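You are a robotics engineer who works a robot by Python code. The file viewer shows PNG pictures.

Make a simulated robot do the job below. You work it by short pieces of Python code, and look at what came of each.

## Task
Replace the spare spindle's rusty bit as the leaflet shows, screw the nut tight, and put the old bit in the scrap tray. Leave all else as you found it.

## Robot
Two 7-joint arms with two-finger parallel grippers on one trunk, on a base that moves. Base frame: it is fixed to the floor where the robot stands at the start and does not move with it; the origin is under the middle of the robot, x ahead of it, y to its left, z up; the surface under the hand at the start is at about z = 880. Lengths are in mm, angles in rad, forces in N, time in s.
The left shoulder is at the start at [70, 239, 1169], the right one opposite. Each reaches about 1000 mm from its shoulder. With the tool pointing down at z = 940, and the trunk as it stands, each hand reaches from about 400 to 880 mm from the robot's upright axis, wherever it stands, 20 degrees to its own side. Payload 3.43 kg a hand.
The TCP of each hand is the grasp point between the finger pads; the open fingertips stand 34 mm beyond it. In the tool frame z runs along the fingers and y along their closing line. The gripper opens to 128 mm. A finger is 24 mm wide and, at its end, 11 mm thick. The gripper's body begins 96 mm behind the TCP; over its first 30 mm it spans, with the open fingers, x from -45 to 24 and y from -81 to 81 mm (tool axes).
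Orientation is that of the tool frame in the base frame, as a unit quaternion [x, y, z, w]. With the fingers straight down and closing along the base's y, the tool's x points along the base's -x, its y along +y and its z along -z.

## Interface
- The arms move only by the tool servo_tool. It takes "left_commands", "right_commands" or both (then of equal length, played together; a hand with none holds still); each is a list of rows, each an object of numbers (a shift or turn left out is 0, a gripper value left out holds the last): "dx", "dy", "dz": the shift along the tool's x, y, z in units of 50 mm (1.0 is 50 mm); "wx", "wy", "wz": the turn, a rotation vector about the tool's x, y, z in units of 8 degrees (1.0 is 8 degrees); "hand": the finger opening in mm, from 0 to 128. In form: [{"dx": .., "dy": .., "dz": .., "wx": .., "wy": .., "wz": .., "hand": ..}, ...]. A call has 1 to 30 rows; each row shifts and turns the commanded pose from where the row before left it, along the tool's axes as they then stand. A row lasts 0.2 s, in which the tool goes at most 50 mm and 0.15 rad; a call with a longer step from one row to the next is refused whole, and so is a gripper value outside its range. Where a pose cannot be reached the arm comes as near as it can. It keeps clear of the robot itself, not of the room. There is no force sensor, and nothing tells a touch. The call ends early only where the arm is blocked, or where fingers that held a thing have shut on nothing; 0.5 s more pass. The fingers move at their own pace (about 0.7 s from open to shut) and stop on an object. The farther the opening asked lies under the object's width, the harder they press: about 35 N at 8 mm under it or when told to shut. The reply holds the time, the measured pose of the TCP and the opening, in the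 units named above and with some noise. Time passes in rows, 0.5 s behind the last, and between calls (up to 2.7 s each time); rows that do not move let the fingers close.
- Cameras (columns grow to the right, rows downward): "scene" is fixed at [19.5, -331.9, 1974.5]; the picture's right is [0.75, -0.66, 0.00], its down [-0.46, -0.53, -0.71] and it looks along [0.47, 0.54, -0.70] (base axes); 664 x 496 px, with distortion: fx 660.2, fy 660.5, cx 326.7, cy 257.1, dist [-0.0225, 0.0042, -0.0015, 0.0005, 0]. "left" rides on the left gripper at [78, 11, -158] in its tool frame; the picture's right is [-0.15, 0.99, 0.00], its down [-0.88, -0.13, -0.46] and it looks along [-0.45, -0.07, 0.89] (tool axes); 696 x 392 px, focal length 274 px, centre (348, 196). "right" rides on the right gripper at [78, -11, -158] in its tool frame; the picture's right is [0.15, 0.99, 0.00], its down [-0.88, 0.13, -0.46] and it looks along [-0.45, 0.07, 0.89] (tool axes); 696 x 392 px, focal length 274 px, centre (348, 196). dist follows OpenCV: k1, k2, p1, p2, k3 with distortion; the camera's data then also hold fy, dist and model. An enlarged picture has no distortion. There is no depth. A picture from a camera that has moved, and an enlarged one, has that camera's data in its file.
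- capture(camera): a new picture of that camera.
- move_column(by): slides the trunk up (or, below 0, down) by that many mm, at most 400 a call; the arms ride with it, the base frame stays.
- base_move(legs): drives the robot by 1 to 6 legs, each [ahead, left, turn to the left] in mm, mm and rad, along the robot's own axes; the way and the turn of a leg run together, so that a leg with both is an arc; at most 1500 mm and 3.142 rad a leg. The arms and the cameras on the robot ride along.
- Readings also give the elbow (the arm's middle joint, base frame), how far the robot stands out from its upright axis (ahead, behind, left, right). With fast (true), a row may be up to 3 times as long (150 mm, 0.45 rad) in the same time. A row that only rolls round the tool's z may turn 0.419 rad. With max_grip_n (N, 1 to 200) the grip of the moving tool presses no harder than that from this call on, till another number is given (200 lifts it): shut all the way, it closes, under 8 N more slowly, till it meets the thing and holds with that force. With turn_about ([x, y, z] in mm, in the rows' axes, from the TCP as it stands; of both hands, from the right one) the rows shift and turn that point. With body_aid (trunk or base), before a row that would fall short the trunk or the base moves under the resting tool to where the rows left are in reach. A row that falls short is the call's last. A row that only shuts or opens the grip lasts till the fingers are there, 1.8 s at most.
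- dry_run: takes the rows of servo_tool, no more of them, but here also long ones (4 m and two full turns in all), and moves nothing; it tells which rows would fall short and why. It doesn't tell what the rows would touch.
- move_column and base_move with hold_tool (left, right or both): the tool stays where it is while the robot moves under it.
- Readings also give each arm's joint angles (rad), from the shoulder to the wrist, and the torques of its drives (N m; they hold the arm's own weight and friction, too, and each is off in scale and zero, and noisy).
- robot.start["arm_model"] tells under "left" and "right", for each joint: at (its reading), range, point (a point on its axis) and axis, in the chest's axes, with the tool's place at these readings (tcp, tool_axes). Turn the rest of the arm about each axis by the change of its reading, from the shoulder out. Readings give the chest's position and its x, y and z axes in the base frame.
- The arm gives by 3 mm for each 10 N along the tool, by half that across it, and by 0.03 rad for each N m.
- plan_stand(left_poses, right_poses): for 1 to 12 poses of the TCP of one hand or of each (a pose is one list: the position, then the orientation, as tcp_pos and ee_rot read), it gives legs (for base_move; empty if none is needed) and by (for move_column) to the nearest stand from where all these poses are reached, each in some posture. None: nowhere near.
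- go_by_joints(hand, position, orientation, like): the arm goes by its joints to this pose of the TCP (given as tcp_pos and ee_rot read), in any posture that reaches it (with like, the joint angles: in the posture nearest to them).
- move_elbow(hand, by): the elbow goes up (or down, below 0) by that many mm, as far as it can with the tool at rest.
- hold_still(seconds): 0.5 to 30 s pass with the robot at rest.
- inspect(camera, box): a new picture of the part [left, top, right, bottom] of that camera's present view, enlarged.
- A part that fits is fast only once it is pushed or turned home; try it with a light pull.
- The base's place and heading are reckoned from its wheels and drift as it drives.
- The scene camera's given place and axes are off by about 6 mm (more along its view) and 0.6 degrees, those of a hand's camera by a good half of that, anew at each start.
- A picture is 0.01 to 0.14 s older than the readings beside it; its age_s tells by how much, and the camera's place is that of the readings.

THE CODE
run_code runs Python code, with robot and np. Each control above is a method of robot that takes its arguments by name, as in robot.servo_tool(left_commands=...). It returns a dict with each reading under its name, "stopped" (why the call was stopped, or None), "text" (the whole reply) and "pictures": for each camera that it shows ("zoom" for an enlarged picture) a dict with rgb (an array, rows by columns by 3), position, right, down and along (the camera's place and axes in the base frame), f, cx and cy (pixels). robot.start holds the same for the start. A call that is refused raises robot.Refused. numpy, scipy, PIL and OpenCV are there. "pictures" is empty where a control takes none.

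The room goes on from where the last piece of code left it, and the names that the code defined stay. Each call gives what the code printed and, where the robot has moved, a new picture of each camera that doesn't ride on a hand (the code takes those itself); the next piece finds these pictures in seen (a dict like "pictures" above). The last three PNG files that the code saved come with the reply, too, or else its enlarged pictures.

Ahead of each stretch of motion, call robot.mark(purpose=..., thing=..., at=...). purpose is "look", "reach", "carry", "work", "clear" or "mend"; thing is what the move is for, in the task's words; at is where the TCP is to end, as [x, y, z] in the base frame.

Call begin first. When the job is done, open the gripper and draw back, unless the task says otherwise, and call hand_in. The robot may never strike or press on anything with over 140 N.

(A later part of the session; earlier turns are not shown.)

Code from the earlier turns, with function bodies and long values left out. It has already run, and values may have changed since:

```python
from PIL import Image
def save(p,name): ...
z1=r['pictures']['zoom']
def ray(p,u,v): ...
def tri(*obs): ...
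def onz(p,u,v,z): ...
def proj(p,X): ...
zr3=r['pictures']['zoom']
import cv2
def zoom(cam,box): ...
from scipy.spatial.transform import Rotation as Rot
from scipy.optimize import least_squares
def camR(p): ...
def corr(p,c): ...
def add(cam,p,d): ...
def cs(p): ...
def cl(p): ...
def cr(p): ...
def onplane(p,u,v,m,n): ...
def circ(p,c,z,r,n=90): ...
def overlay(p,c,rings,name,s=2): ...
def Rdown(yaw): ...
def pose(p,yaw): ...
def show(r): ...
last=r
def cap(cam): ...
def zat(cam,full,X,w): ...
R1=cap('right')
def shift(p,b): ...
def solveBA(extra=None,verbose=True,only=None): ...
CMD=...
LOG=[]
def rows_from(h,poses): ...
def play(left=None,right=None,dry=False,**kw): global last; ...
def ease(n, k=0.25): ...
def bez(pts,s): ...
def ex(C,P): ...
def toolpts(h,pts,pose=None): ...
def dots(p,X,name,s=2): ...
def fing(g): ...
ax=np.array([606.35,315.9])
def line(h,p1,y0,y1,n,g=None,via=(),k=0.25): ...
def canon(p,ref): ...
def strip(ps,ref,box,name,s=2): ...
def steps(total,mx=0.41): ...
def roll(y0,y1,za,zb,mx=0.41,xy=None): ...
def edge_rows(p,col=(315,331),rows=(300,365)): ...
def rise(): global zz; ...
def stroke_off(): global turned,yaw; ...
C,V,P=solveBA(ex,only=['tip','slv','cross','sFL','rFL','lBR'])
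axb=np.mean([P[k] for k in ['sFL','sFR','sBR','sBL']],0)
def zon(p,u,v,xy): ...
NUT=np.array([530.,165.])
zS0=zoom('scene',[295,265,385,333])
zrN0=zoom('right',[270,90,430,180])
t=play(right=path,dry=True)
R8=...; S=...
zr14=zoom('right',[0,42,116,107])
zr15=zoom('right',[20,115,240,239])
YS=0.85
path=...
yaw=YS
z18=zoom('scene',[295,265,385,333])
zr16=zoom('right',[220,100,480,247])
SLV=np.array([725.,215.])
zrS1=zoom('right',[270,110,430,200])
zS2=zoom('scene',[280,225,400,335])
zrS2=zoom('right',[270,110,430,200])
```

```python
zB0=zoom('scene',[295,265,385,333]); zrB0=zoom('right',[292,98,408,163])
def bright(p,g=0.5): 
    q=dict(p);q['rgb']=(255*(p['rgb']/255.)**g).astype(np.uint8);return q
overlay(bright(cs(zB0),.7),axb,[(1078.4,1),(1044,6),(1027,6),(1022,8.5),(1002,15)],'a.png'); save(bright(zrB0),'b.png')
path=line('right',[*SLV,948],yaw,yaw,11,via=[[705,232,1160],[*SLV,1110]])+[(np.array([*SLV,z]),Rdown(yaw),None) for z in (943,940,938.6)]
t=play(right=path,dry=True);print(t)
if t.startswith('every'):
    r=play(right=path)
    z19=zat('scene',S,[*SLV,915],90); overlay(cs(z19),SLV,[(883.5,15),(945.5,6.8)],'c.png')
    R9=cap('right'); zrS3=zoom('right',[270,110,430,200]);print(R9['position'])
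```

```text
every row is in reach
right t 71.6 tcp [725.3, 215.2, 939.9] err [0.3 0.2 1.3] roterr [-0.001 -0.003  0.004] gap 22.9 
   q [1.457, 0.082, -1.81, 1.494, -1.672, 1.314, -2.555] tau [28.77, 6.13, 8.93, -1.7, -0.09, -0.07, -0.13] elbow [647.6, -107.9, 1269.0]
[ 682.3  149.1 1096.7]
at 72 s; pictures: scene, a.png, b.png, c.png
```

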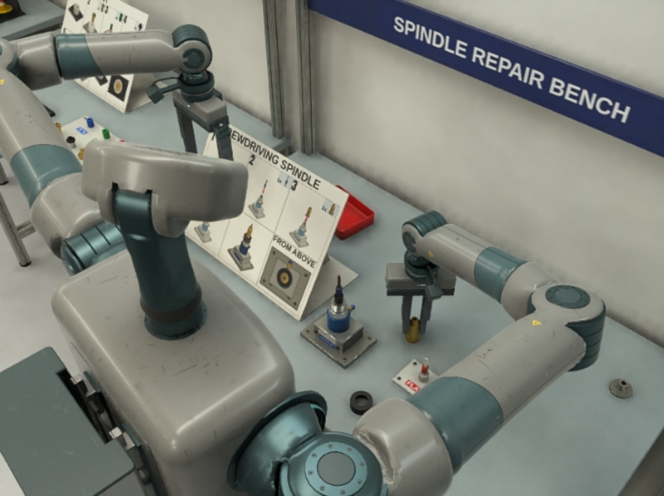

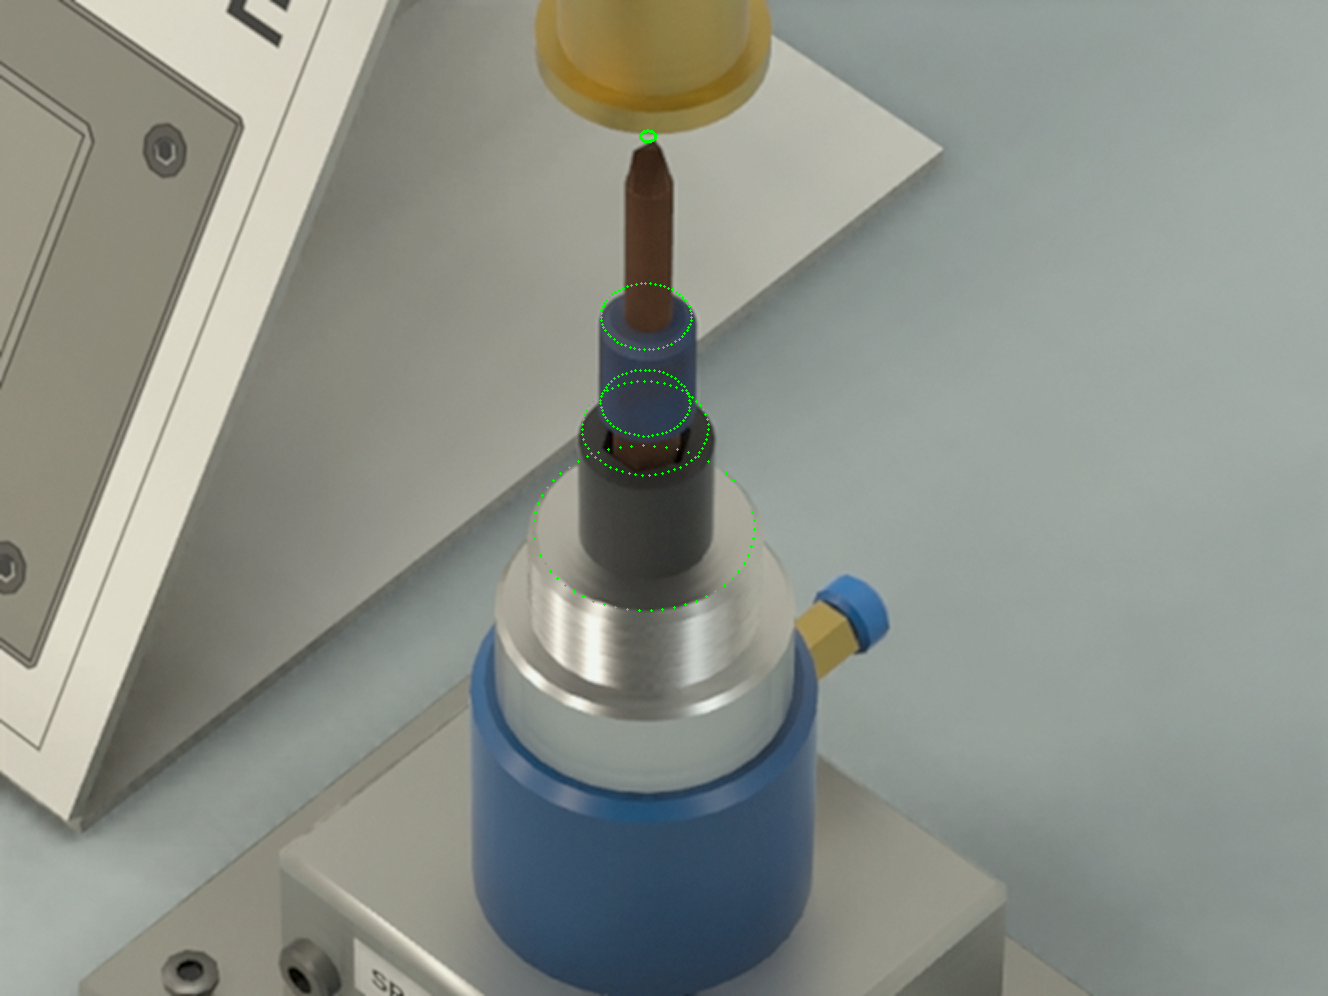

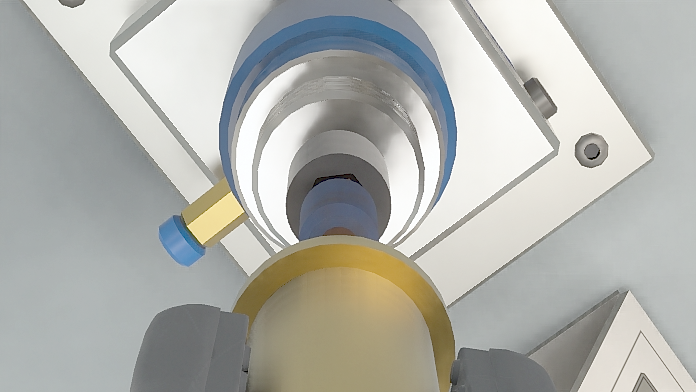

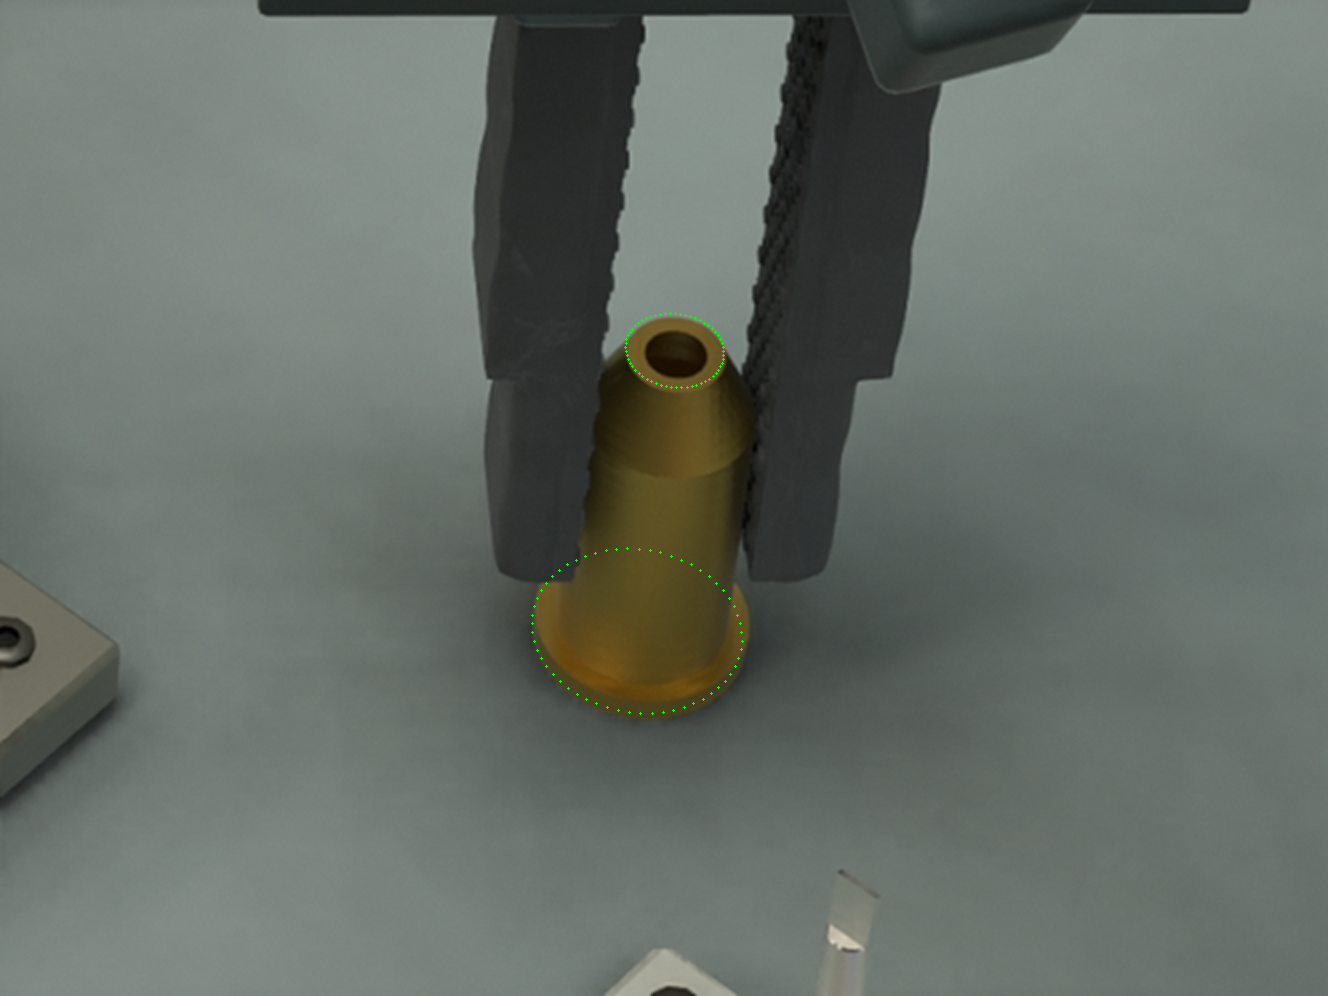

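```python
save(R9,'a.png')
SLVPOSE=(CMD['right'][0].copy(),yaw)
zr17=zat('right',R9,[*P['cross'][:2],925],116)
def hexpts(c,z0,z1,r,a0,n=12):
    return [[c[0]+r*np.cos(a0+k*np.pi/3),c[1]+r*np.sin(a0+k*np.pi/3),z] for k in range(6) for z in np.linspace(z0,z1,n)]
def ring(c,z,r,n=40): return [[c[0]+r*np.cos(t),c[1]+r*np.sin(t),z] for t in np.linspace(0,2*np.pi,n)]
C,V,P=solveBA(ex,only=['slv','cross','sFL','rFL'])
axb=np.mean([P[k] for k in ['sFL','sFR','sBR','sBL']],0)
def crv(p): return corr(p,C['right']+V.get(('right',)+tuple(np.round(p['position'],1)),0))
bx=P['cross'][:2];ba=np.arctan2(*(P['rFL']-P['rFR'])[[1,0]]);print(np.degrees(ba))
M=hexpts(bx,908,914,4.6,ba,6)+ring(bx,908,10)+ring(bx,914,6.3)+ring(bx,931,6.3)+ring(bx,889.5,10)+ring(bx,967.5,.7)
dots(crv(zr14),M,'b.png');dots(crv(zr17),M,'c.png')
```

```text
cost 35.3 rms px 0.45 base [-1.1178 -0.713  -0.0006]
scene [ 0.5 -5.2 -7.7] [ 0.0028 -0.0065  0.0017] +- [2.5327 2.7983 2.358  0.0019 0.0019 0.0017]
left [-0.7 -0.6  0.5] [ 0.0041 -0.0045  0.0002] +- [1.2894 1.5885 2.2644 0.0027 0.0023 0.002 ]
right [-0.8  2.9  5.8] [-0.008   0.0019 -0.0073] +- [0.4806 1.0425 1.9894 0.0012 0.0015 0.0016]
slv [ 605.8  316.2 1064.6] [0.3 0.3 2.2]
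cross [667.   70.7 968.5] [0.5 0.4 2.3]
sFL [563.1 366.  896. ] [0.3 0.3 2.3]
rFL [625.4 157.  892. ] [0.3 0.3 2.3]
axis [605.84 316.45 896.09]
95.22297924608255
at 72 s; pictures: a.png, b.png, c.png
```

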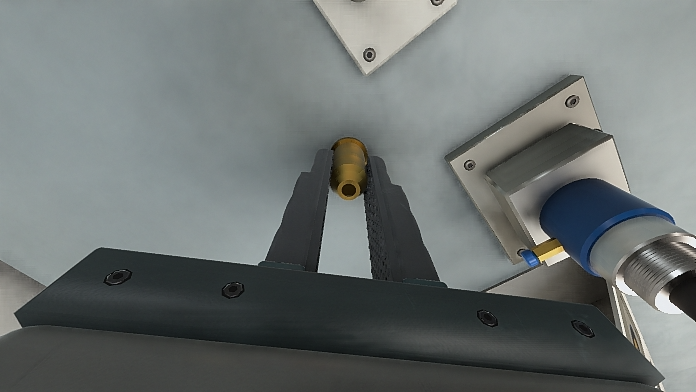

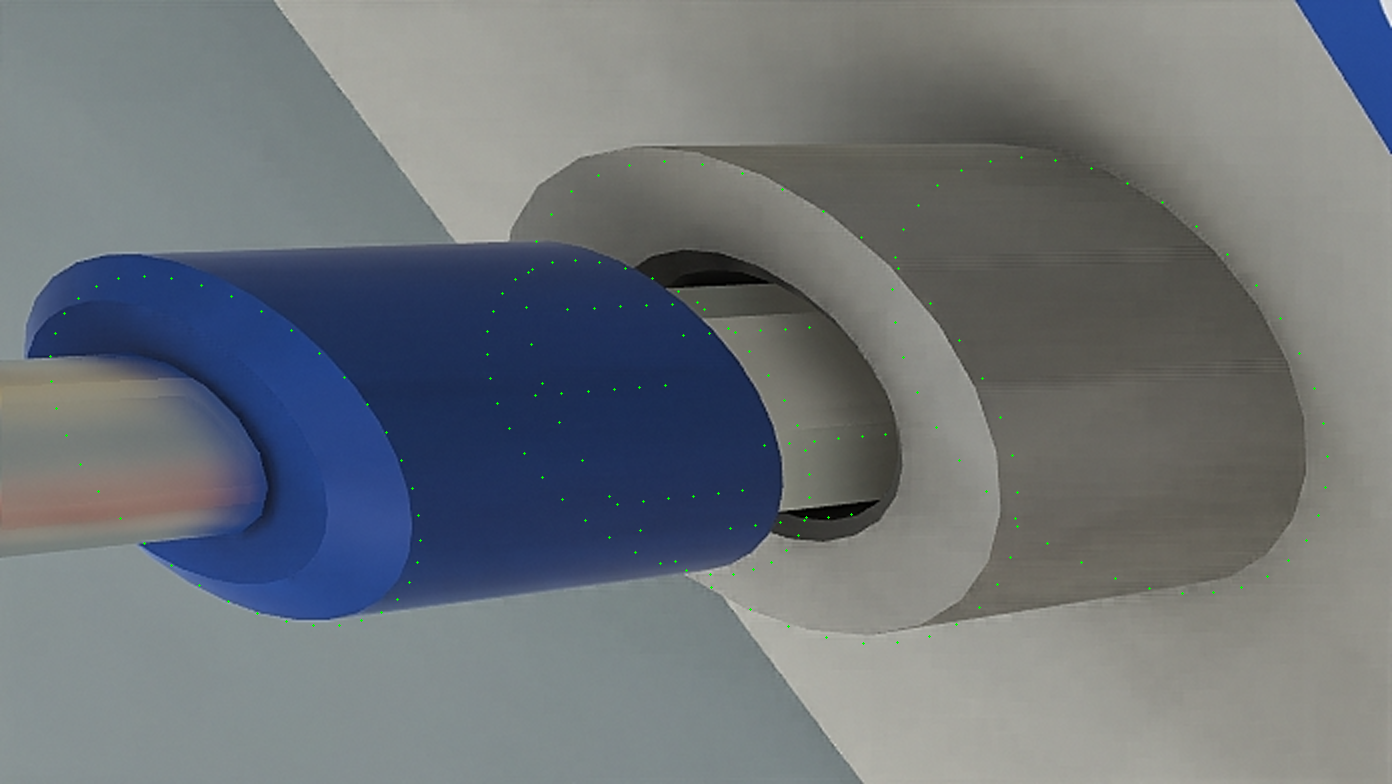

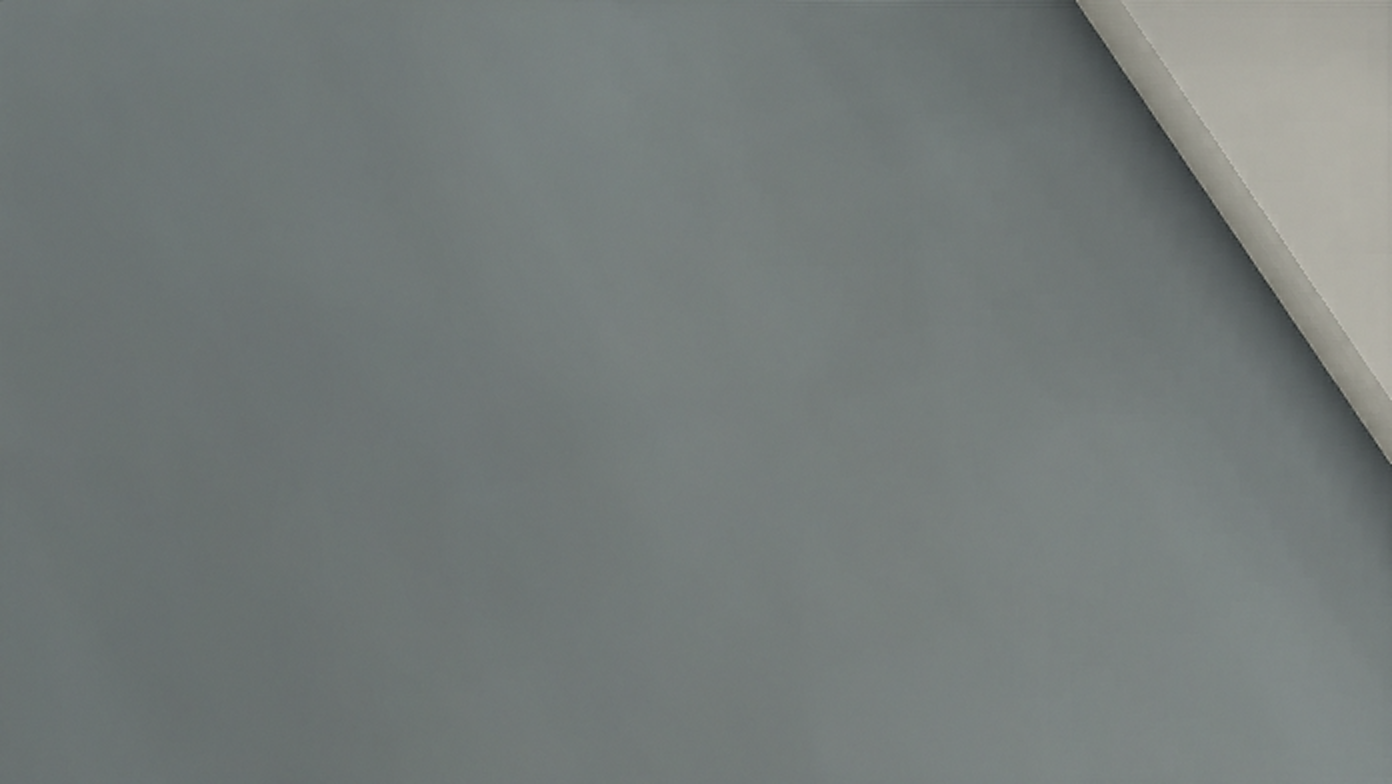

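```python
zr18=zoom('right',[330,0,630,169+10])
robot.mark(purpose="clear",thing="brass sleeve",at=[725.,215.,995.])
r=play(right=[(CMD['right'][0]+[0,0,0.7],Rdown(yaw),None),(CMD['right'][0]+[0,0,0.7],Rdown(yaw),42)]+[(np.array([*SLV,z]),Rdown(yaw),None) for z in (948,968,995)])
z20=zat('scene',S,[*SLV,915],90)
BIT=np.array([667.1,70.0]); YBIT=0.09
robot.mark(purpose="reach",thing="new cross bit",at=[667.1,70.,949.])
path=line('right',[*BIT,1015],yaw,YBIT,9,g=(42,30),via=[[*SLV,1050],[*BIT,1075]])+[(np.array([*BIT,z]),Rdown(YBIT),None) for z in (998,978,961,952,949)]
t=play(right=path,dry=True);print(t)
if t.startswith('every'):
    r=play(right=path);yaw=YBIT
    R10=cap('right');print(R10['position']);save(R10,'a.png')
    zr19=zoom('right',[292,112,408,177]);dots(cr(zr19),M,'b.png')
    zr20=zoom('right',[220,70,480,217]);save(zr20,'c.png')
    for k in ['rFL','rBL','rFR','rBR','cross']: print(k,proj(cr(zr20),P[k]).round(1))
```

```text
right t 73.4 tcp [726.1, 214.3, 993.5] err [ 1.1 -0.7 -1.5] roterr [0.002 0.001 0.001] gap 41.8 
   q [1.531, 0.096, -1.761, 1.539, -1.609, 1.375, -2.543] tau [29.38, 5.41, 9.44, -2.36, 0.09, 0.07, -0.21] elbow [649.5, -110.9, 1301.2]
every row is in reach
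right t 76.7 tcp [669.0, 69.9, 949.1] err [ 1.9 -0.1  0.1] roterr [-0.004 -0.    -0.002] gap 30.2 
   q [1.468, 0.436, -1.829, 1.925, -1.77, 1.325, -1.703] tau [25.79, 6.01, 8.72, -1.2, -0.09, -0.1, -0.17] elbow [621.2, -252.2, 1278.5]
[ 591.6   52.1 1106.7]
rFL [673.5 161.5]
rBL [617.5 316. ]
rFR [37.3 60.5]
rBR [ 43.6 233.7]
cross [348.7 346.3]
at 77 s; pictures: scene, a.png, b.png, c.png
```

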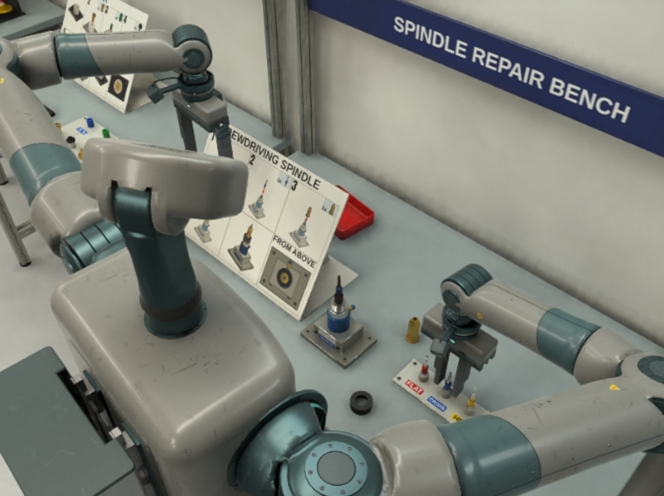

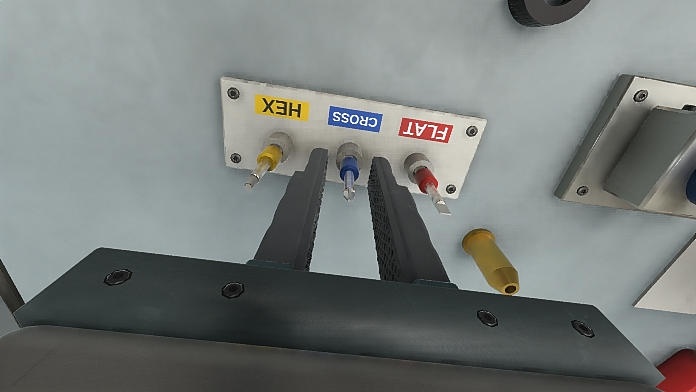

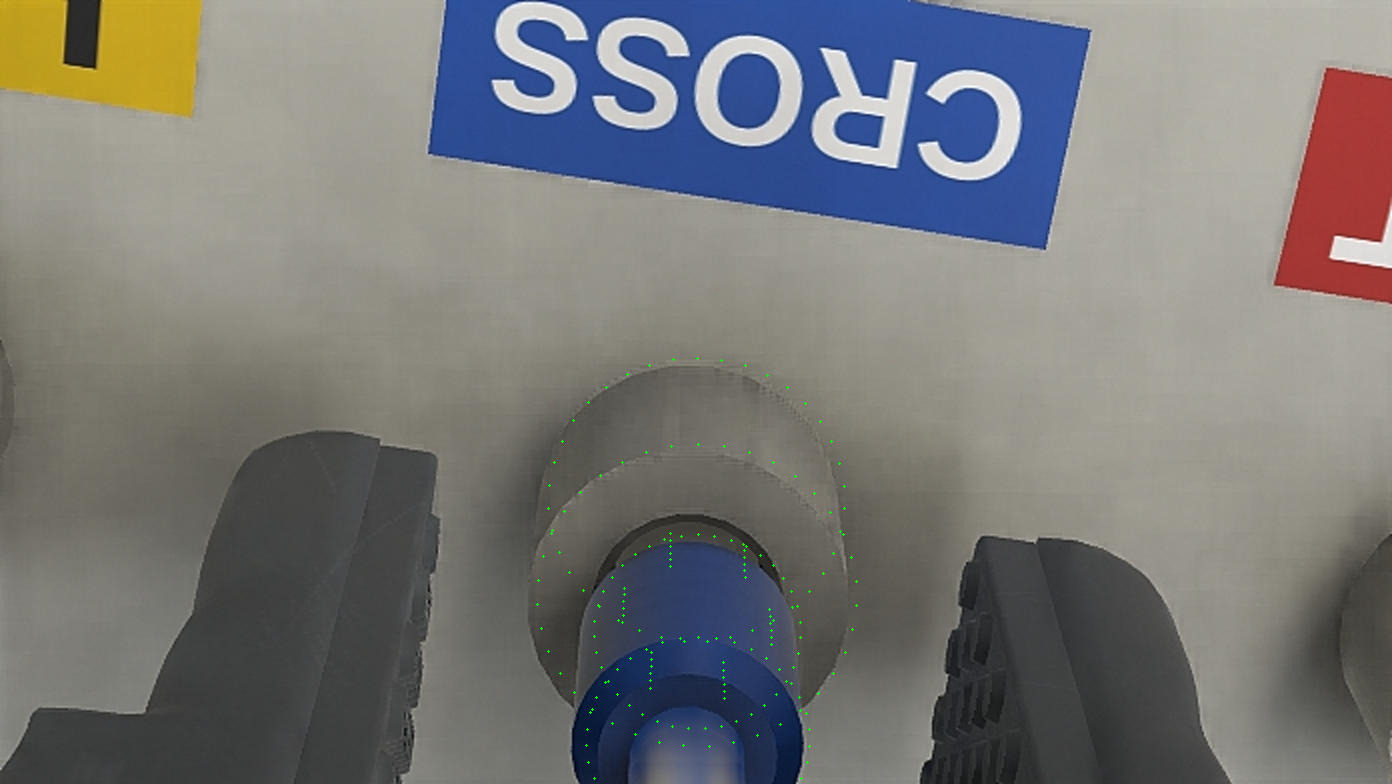

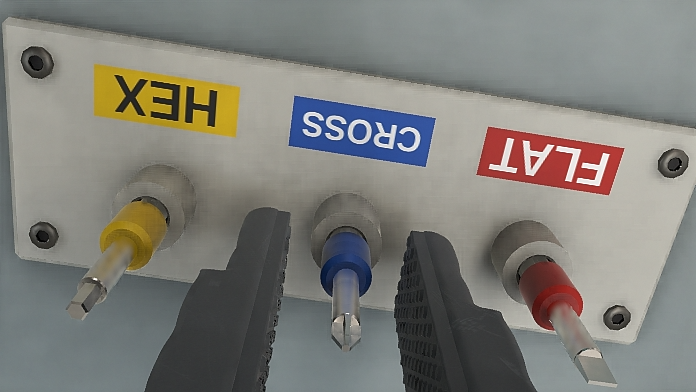

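```python
add('right',zr20,dict(rFL=(673.5,163),rBL=(617,318),rFR=(37,62),rBR=(43.5,235.5),cross=(346.5,348)))
LP=np.array([l[3]['left_tcp_pos'] for l in LOG]);print(LP.mean(0),LP.std(0))
LR=Rot.from_quat([l[3]['left_ee_rot'] for l in LOG]);print((LR.mean()*Rdown(0).inv()).as_rotvec(),(LR*Rdown(0).inv()).as_rotvec().std(0))
CMD['left']=[LP.mean(0),LR.mean()]
RE=np.array([np.array(l[3]['right_tcp_pos'])-l[1] for l in LOG[2:]]);print('right mean err',RE.mean(0),'rot',np.mean([(Rot.from_quat(l[3]['right_ee_rot'])*l[2].inv()).as_rotvec() for l in LOG],0))
axl=np.array([606.2,316.0])
robot.mark(purpose="reach",thing="rusty bit",at=[606.2,316.,1061.])
YL=0.6
path=line('left',[*axl,1140],0,YL,13,g=(128,34),via=[[590,380,1190]])
t=play(left=path,dry=True);print(t)
if t.startswith('every'):
    r=play(left=path)
    L1=cap('left');print(L1['position'])
    zl4=zoom('left',[240,52,453,172]);save(zl4,'a.png')
    for k in ['sFL','sFR','sBR','sBL','tip']: print(k,proj(cl(zl4),P[k]).round(1))
    z21=zoom('scene',[280,225,400,335]);dots(cs(z21),toolpts('left',fing(r['left_finger_gap'])),'b.png')
    save(zoom('scene',[175,180,255,260]),'c.png')
```

```text
[ 565.77727273  679.23181818 1172.8       ] [0.19290087 0.20973222 0.19540168]
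[-0.002 -0.    -0.   ] [0. 0. 0.]
right mean err [ 0.4025     -0.69       -0.90967882] rot [0.00014077 0.00111171 0.00238046]
every row is in reach
left t 80.5 tcp [606.2, 314.3, 1139.5] err [ 0.  -1.7 -0.5] roterr [ 0.001  0.004 -0.003] gap 34.0 
   q [-0.885, 2.534, 0.888, 2.267, 1.883, -1.054, 1.981] tau [17.68, 4.51, 6.3, -2.26, 0.02, -0.14, -0.04] elbow [518.4, 597.8, 1534.3]
[ 537.8  279.6 1299.9]
sFL [510.5 179.9]
sFR [276.8  85.9]
sBR [223.3 258.3]
sBL [441.4 338.2]
tip [367.5 352.4]
at 81 s; pictures: scene, a.png, b.png, c.png
```

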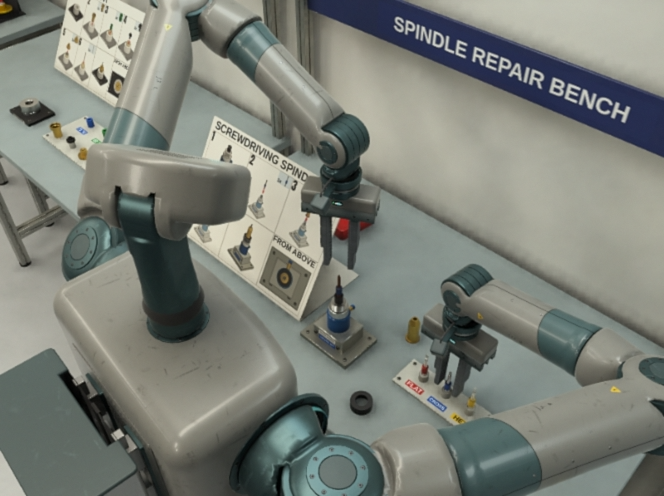

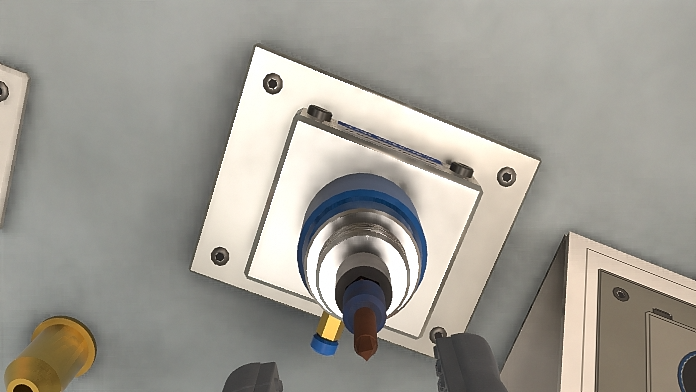

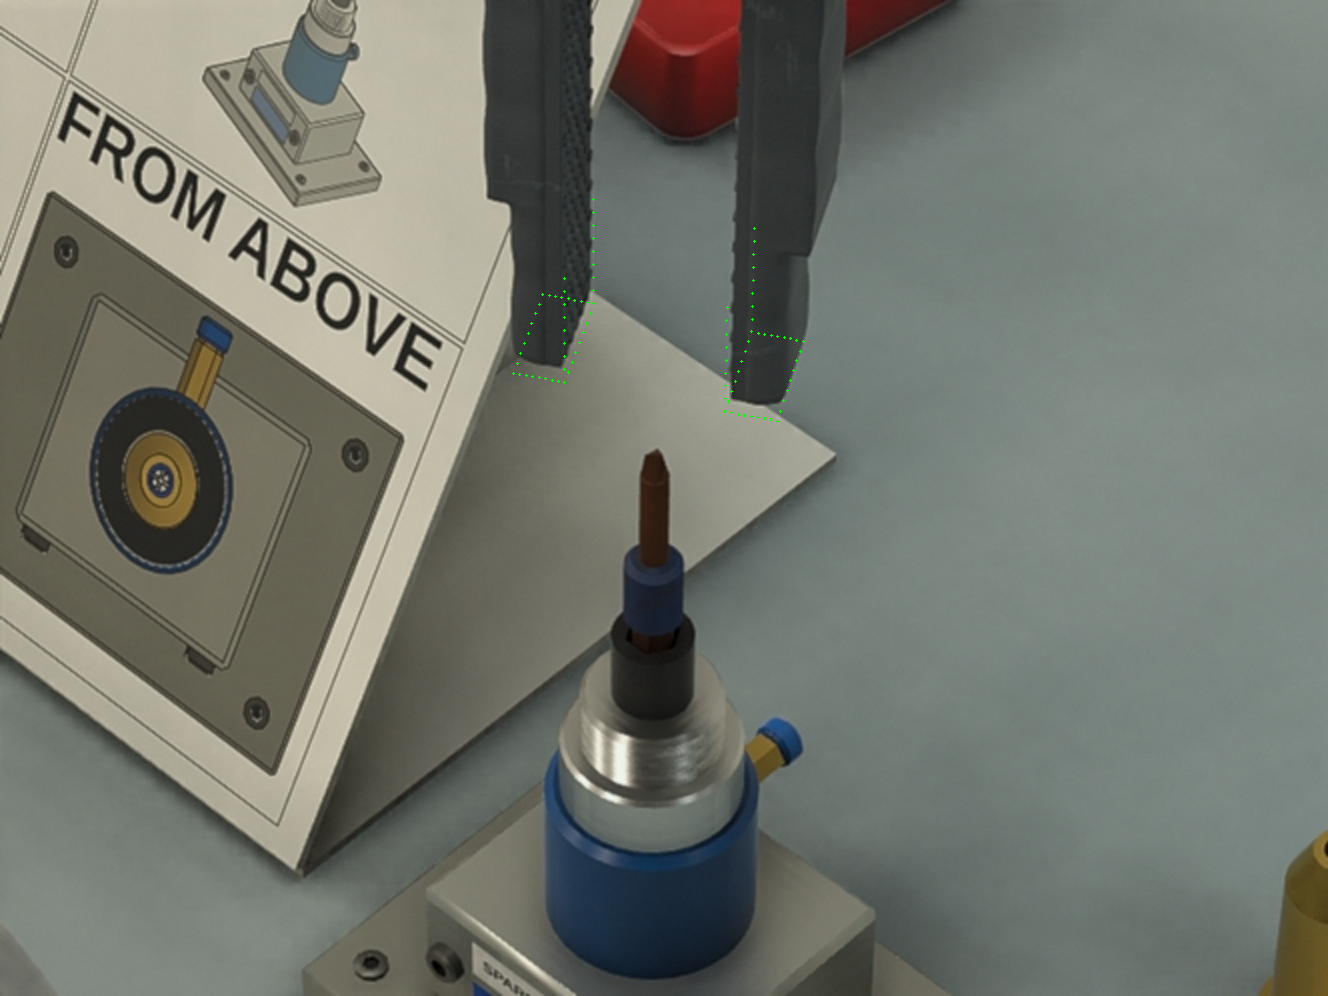

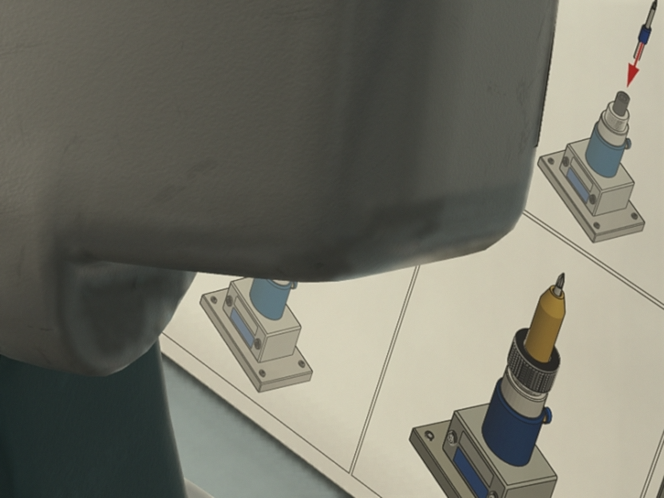

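```python
add('left',zl4,dict(sFL=(506.5,176),sFR=(273,83),sBR=(220.5,256),fBR=(621,293)))
CMD['left'][0]=CMD['left'][0]+[0.2,-0.8,0]
path=line('left',[*axl,1061],YL,YL,5,g=28)
t=play(left=path,dry=True);print(t)
if t.startswith('every'):
    r=play(left=path)
    zl5=zoom('left',[270,125,430,215]);save(bright(zl5,.7),'a.png')
    z22=zoom('scene',[295,265,385,333]);save(bright(z22,.7),'b.png')
```

```text
every row is in reach
left t 82.0 tcp [603.6, 315.0, 1060.4] err [-2.6 -1.  -0.6] roterr [ 0.009  0.005 -0.003] gap 28.0 
   q [-1.044, 2.562, 0.831, 2.29, 1.649, -0.979, 2.119] tau [18.53, 3.01, 6.25, -0.16, -0.07, 0.02, 0.08] elbow [552.0, 595.5, 1485.6]
at 82 s; pictures: scene, a.png, b.png
```

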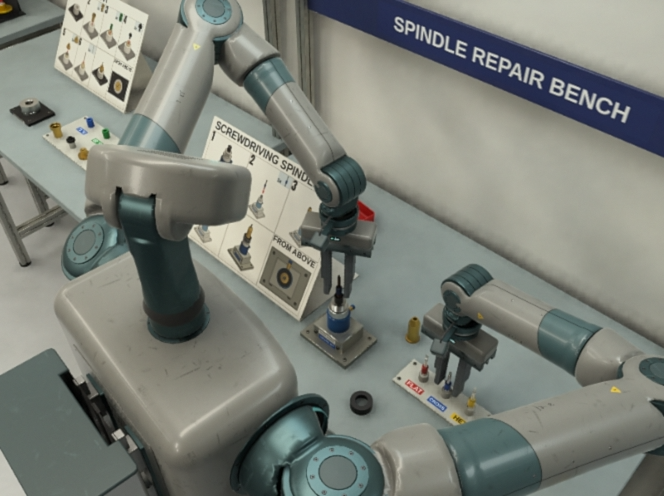

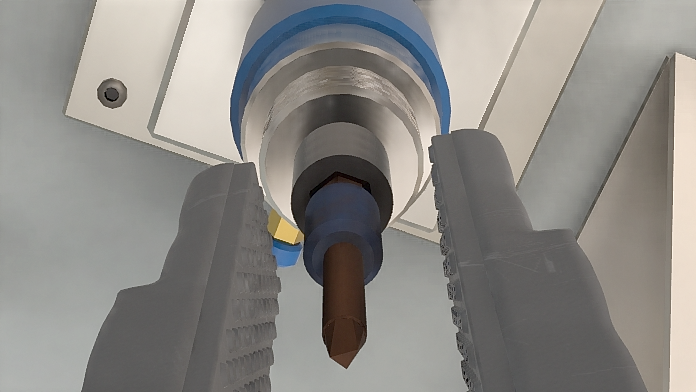

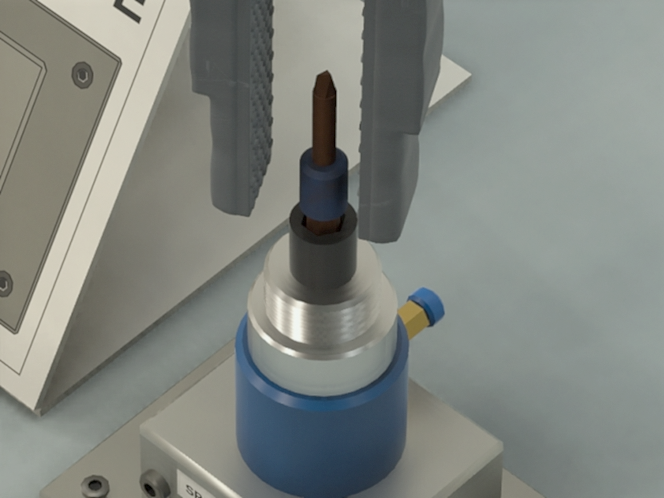

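```python
robot.mark(purpose="work",thing="rusty bit (pull out)",at=[606.8,315.8,1112.])
a2=axl+[0.7,-0.2]
path=[(np.array([*a2,1061.]),Rdown(YL),None),(np.array([*a2,1061.]),Rdown(YL),0)]+[(np.array([*a2,z]),Rdown(YL),None) for z in (1063,1066,1070,1075,1082,1092,1104,1112)]
r=play(left=path)
zl6=zoom('left',[270,105,430,215]);save(bright(zl6,.7),'a.png')
z23=zoom('scene',[295,255,385,323]);save(bright(z23,.7),'b.png')
```

```text
left t 84.6 tcp [603.4, 315.8, 1112.4] err [-3.5  0.   0.4] roterr [ 0.001  0.003 -0.005] gap 11.1 
   q [-0.937, 2.539, 0.869, 2.286, 1.796, -1.028, 2.033] tau [17.93, 3.93, 6.55, -1.78, 0.05, -0.12, -0.06] elbow [528.7, 599.6, 1518.7]
at 85 s; pictures: scene, a.png, b.png
```

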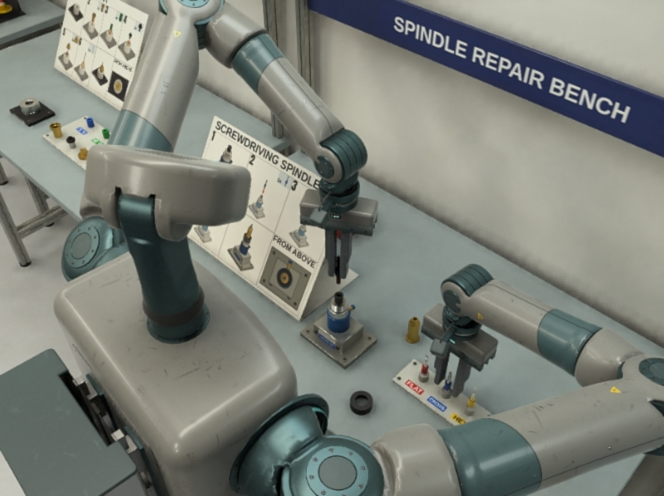

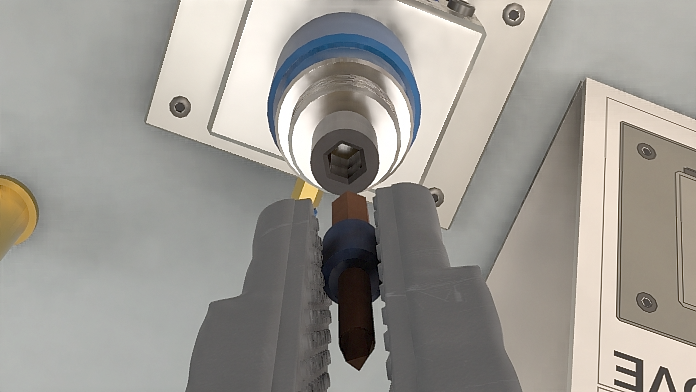

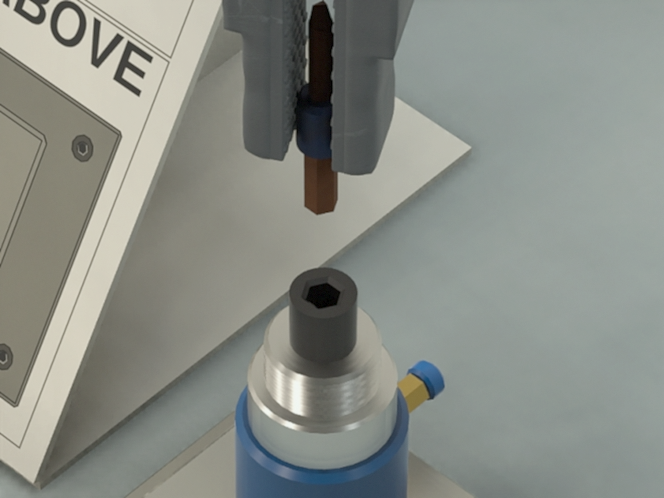

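```python
zl7=zoom('left',[292,118,408,183]); 
C,V,P=solveBA(ex,only=['slv','cross'])
axb=np.mean([P[k] for k in ['sFL','sFR','sBR','sBL']],0)
MS=hexpts(axb,1022.5,1022.5,5.9,ba,1)+ring(axb,1022.5,9)+ring(axb,1002.5,15)
def crop(p,box,s):
    q=dict(p);q['rgb']=cv2.resize(np.ascontiguousarray(p['rgb'][box[1]:box[3],box[0]:box[2]]),None,fx=s,fy=s,interpolation=cv2.INTER_CUBIC)
    q['f']=p['f']*s;q['cx']=(p['cx']-box[0]+.5)*s-.5;q['cy']=(p['cy']-box[1]+.5)*s-.5;return q
dots(crop(bright(cl(zl7),.6),[230,110,460,320],4),MS,'a.png',1)
print('bit bottom',zon(cs(z23),321,203,[604,316]))
print('tray',[onz(cr(R1),*q,914) for q in [(549,167),(634,188),(598,235),(523,212)]])
print('tray',[onz(cr(zr3),*q,914) for q in [(283,117),(588,167),(425,345)]])
pts=np.array([P[k] for k in ['fBL','fBR','fTL','fTR','fC','lBR']]);m=pts.mean(0);n=np.linalg.svd(pts-m)[2][2]
LTR=onplane(cs(z1),511,203,m,n);LTL=onplane(cs(z1),207,24,m,n);print(LTR,LTL)
CMD['left'][0]=CMD['left'][0]+[-2.7,-0.3,0]
YT=np.pi/2+0.09
from scipy.spatial.transform import Slerp
def lineR(h,p1,R1_,n,via=(),g=None,k=.25):
    s=ease(n,k);ps=bez([CMD[h][0],*via,p1],s);sl=Slerp([0,1],Rot.concatenate([CMD[h][1],R1_]))
    return [(p,sl(min(1,x)),g) for p,x in zip(ps,s)]
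def Rtilt(t): return Rdown(YT)*Rot.from_rotvec([0,-t,0])
print(Rtilt(.35).apply([0,0,1]))
path=lineR('left',[868,600,1085],Rtilt(0.15),15,via=[[800,300,1150],[870,400,1140]])
t=play(left=path,dry=True);print(t)
print(min(np.linalg.norm(p[0][:2]-LTR[:2]) for p in path))
```

```text
cost 39.6 rms px 0.45 base [-1.2587 -1.8839  0.0008]
scene [ 0.7 -4.5 -7.8] [ 0.0031 -0.0066  0.0015] +- [2.3749 2.7585 2.0789 0.0019 0.0018 0.0014]
left [0.1 0.3 0.7] [ 0.004  -0.0045  0.0021] +- [0.9003 1.3637 1.9908 0.0026 0.0018 0.0016]
right [-0.6  2.7  6.1] [-0.008   0.0015 -0.0072] +- [0.4261 1.0034 1.9068 0.0012 0.0013 0.0013]
slv [ 605.8  316.2 1064.3] [0.3 0.3 2.1]
cross [667.   70.4 968.1] [0.4 0.3 2.2]
axis [605.89 316.41 895.66]
bit bottom [ 604.3  315.7 1056.8]
tray [array([804.8, 509. , 914. ]), array([819.8, 686.6, 914. ]), array([929.3, 681.1, 914. ]), array([901.1, 504.6, 914. ])]
tray [array([814.7, 540. , 914. ]), array([819.6, 687.4, 914. ]), array([930.7, 681.6, 914. ])]
[ 721.7  417.1 1149.8] [ 682.3  835.5 1150.6]
[-0.03081916  0.34151001 -0.93937271]
every row is in reach
88.33806620166345
at 85 s; pictures: scene, a.png
```

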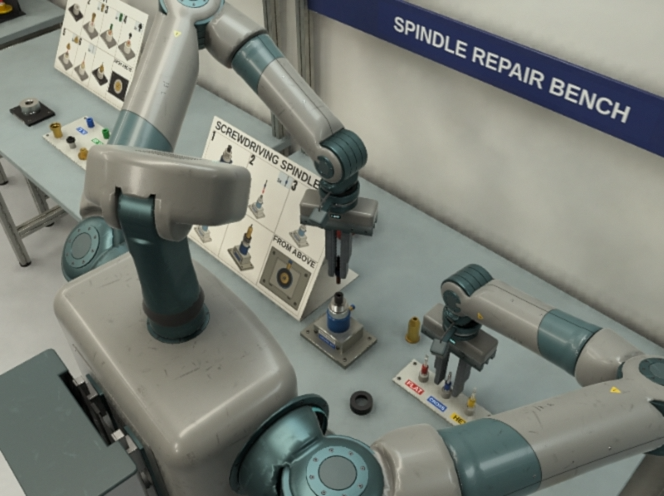

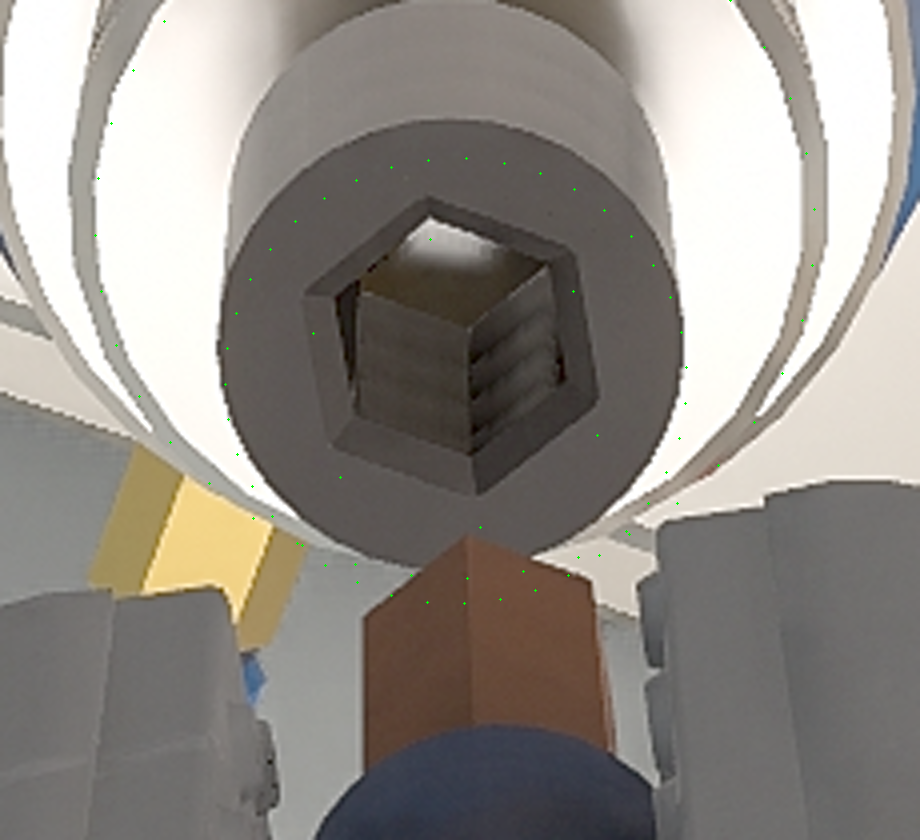

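```python
robot.mark(purpose="carry",thing="rusty bit (to the scrap tray)",at=[868.,625.,942.])
r=play(left=path)
def forearm_clear(r):
    R=Rot.from_quat(r['left_ee_rot']);w=np.array(r['left_tcp_pos'])-R.apply([0,0,236]);e=np.array(r['left_elbow'])
    A=np.linspace(w,e,60);B=np.linspace(LTR,LTL,80)
    return np.min(np.linalg.norm(A[:,None]-B[None],axis=2)),w.round(0)
print(forearm_clear(r))
L2=cap('left');save(L2,'a.png')
save(zoom('scene',[160,20,440,260]),'b.png')
```

```text
left t 88.7 tcp [868.9, 599.1, 1084.6] err [ 0.9 -0.9 -0.4] roterr [ 0.005 -0.002 -0.001] gap 11.1 
   q [-1.141, 2.503, 0.649, 1.192, 2.025, -1.197, 1.979] tau [24.18, 5.71, 6.04, -4.6, -0.11, -0.15, -0.03] elbow [552.5, 616.1, 1445.4]
(np.float64(216.8144116699653), array([ 872.,  563., 1318.]))
at 89 s; pictures: scene, a.png, b.png
```

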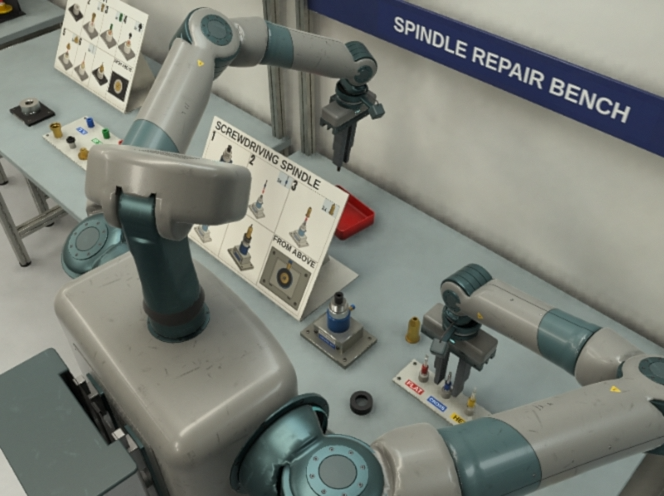

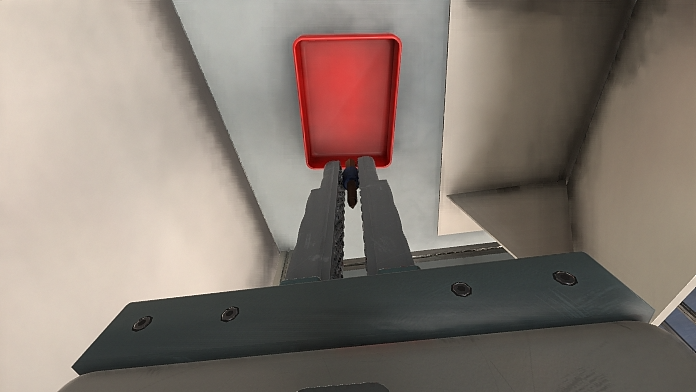

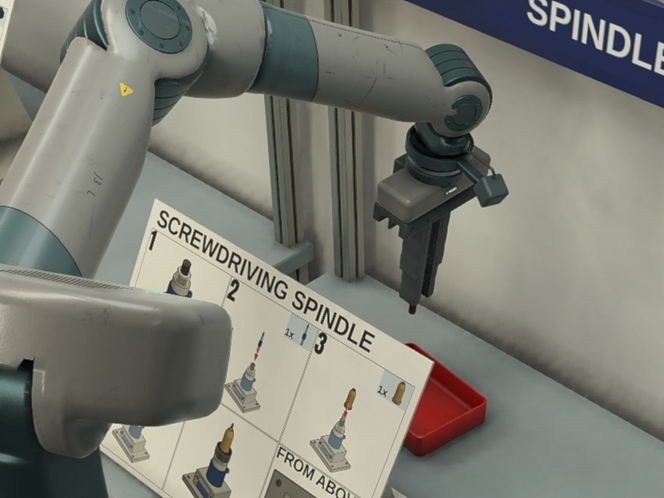

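```python
T=np.array([onz(cl(L2),*q,914) for q in [(292,35),(403,33),(393,168),(307,170)]]);print(T,T.mean(0))
tc=T.mean(0)
Rt=Rtilt(0.38); end=np.array([tc[0]-3,tc[1]+34,888.5]); tcpT=end-Rt.apply([0,0,55.6]);print(tcpT)
path=lineR('left',tcpT+[0,0,28],Rt,6)
t=play(left=path+[(tcpT,Rt,None)],dry=True);print(t)
if t.startswith('every'):
    r=play(left=path);fc=forearm_clear(r);print(fc)
    if fc[0]>105 and not r['stopped']:
        r=play(left=[(tcpT+[0,0,d],Rt,None) for d in (17,7,2,0)]);print(forearm_clear(r))
    L3=cap('left');save(L3,'a.png')
    save(zoom('scene',[200,60,420,260]),'b.png')
```

```text
[[918.4 523.9 914. ]
 [808.8 528.9 914. ]
 [813.3 681.9 914. ]
 [926.1 677.  914. ]] [866.65  602.925 914.   ]
[865.50358133 616.38528941 940.13375374]
left hand would fall short: row 2, 3, 4, 5, 6, 7 (row 2: joint 1, 2 at its end (1 is at the shoulder); short by 9.0 mm and 0.017 rad; another posture of the arm reaches the last pose; with body_aid the robot looks for a place from which the rows are in reach)
at 89 s; pictures: scene
```

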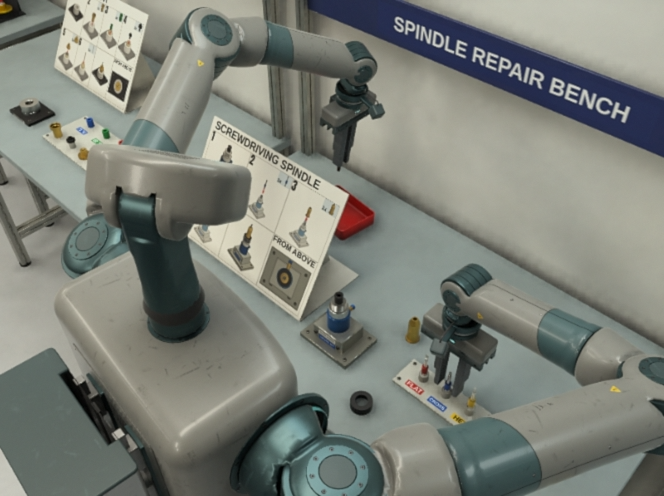

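```python
AM=robot.start['arm_model']
def fk(h,q):
    m=AM[h];pts=np.array(m['point']+[m['tcp']],float);axs=np.array(m['axis'],float);Tm=np.array(m['tool_axes'],float)
    for i in range(7):
        Rr=Rot.from_rotvec(axs[i]/np.linalg.norm(axs[i])*(q[i]-m['at'][i])).as_matrix()
        pts[i+1:]=(pts[i+1:]-pts[i])@Rr.T+pts[i];axs[i+1:]=axs[i+1:]@Rr.T;Tm=Tm@Rr.T
    return pts,Tm.T
chest=np.array(last['chest position']);CA=np.array(last['chest axes']).T
q0=np.array(last['left_joint angles']);pp,TT=fk('left',q0);off=np.array(last['left_tcp_pos'])-(CA@pp[-1]+chest);print(chest,off,(pp@CA.T+chest+off).round(0))
rng=np.array(AM['left']['range'])
def best(tcp,R_,dz):
    def f(q):
        pp,TT=fk('left',q);return np.r_[CA@pp[-1]+chest+off+[0,0,dz]-tcp,200*(Rot.from_matrix(CA@TT)*R_.inv()).as_rotvec(),0.3*(q-q0)]
    s=least_squares(f,np.clip(q0,rng[:,0]+.021,rng[:,1]-.021),bounds=(rng[:,0]+.02,rng[:,1]-.02));pp,_=fk('left',s.x);W=pp@CA.T+chest+off+[0,0,dz]
    A=np.linspace(W[5],W[4],50);B=np.linspace(LTR,LTL,80)
    return np.linalg.norm(s.fun[:6]).round(1),np.min(np.linalg.norm(A[:,None]-B[None],axis=2)).round(0),s.x.round(2),W[3].round(0)
for tilt,dy in((0.38,34),(0.25,36),(-0.25,-36),(-0.38,-34)):
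    R_=Rtilt(tilt);tcp=np.array([tc[0],tc[1]+dy,888.5])-R_.apply([0,0,55.6])
    for dz in(-70,-85,-100,-115,-130): print(tilt,dz,*best(tcp,R_,dz))
```

```text
[ 156.5  138.  1317.8] [ 2.54052518  1.96598841 -3.62551316] [[ 225.  301. 1315.]
 [ 225.  377. 1315.]
 [ 319.  454. 1358.]
 [ 559.  617. 1439.]
 [ 669.  616. 1412.]
 [ 871.  563. 1318.]
 [ 870.  571. 1263.]
 [ 869.  599. 1085.]]
0.38 -70 31.9 102.0 [-1.13  2.55  0.45  1.37  1.83 -0.97  2.21] [ 566.  606. 1372.]
0.38 -85 25.9 100.0 [-1.13  2.55  0.48  1.35  1.84 -1.03  2.19] [ 566.  605. 1358.]
0.38 -100 20.4 98.0 [-1.13  2.55  0.51  1.33  1.84 -1.08  2.17] [ 566.  604. 1343.]
0.38 -115 15.3 95.0 [-1.13  2.55  0.55  1.3   1.84 -1.13  2.15] [ 567.  603. 1329.]
0.38 -130 10.6 91.0 [-1.13  2.55  0.58  1.28  1.84 -1.19  2.14] [ 567.  603. 1315.]
0.25 -70 21.9 110.0 [-1.13  2.55  0.4   1.3   2.03 -0.92  2.04] [ 565.  607. 1371.]
0.25 -85 16.1 108.0 [-1.13  2.55  0.43  1.27  2.03 -0.98  2.02] [ 566.  606. 1357.]
0.25 -100 10.7 106.0 [-1.13  2.55  0.47  1.24  2.03 -1.04  2.01] [ 566.  605. 1342.]
0.25 -115 5.8 103.0 [-1.13  2.55  0.5   1.21  2.03 -1.1   1.99] [ 566.  605. 1328.]
0.25 -130 1.3 99.0 [-1.13  2.55  0.53  1.18  2.02 -1.15  1.98] [ 567.  604. 1314.]
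-0.25 -70 13.7 109.0 [-1.13  2.55  0.25  1.19  2.83 -0.85  1.44] [ 564.  611. 1368.]
-0.25 -85 7.8 107.0 [-1.13  2.55  0.28  1.16  2.82 -0.91  1.45] [ 564.  610. 1354.]
-0.25 -100 2.4 105.0 [-1.13  2.55  0.3   1.12  2.8  -0.97  1.46] [ 564.  610. 1339.]
-0.25 -115 0.0 99.0 [-1.13  2.51  0.38  1.1   2.71 -1.03  1.51] [ 558.  619. 1322.]
-0.25 -130 0.0 92.0 [-1.13  2.47  0.49  1.11  2.59 -1.08  1.58] [ 550.  631. 1305.]
-0.38 -70 25.2 98.0 [-1.13  2.47  0.3   1.21  2.84 -0.85  1.4 ] [ 547.  636. 1361.]
-0.38 -85 19.1 95.0 [-1.13  2.47  0.32  1.17  2.84 -0.91  1.4 ] [ 547.  636. 1347.]
-0.38 -100 13.5 92.0 [-1.13  2.47  0.34  1.13  2.84 -0.97  1.4 ] [ 547.  636. 1332.]
-0.38 -115 8.2 89.0 [-1.13  2.47  0.36  1.1   2.84 -1.02  1.4 ] [ 548.  635. 1317.]
-0.38 -130 3.3 84.0 [-1.13  2.47  0.38  1.06  2.84 -1.08  1.4 ] [ 549.  634. 1303.]
at 89 s; pictures: none, as the robot has not moved
```

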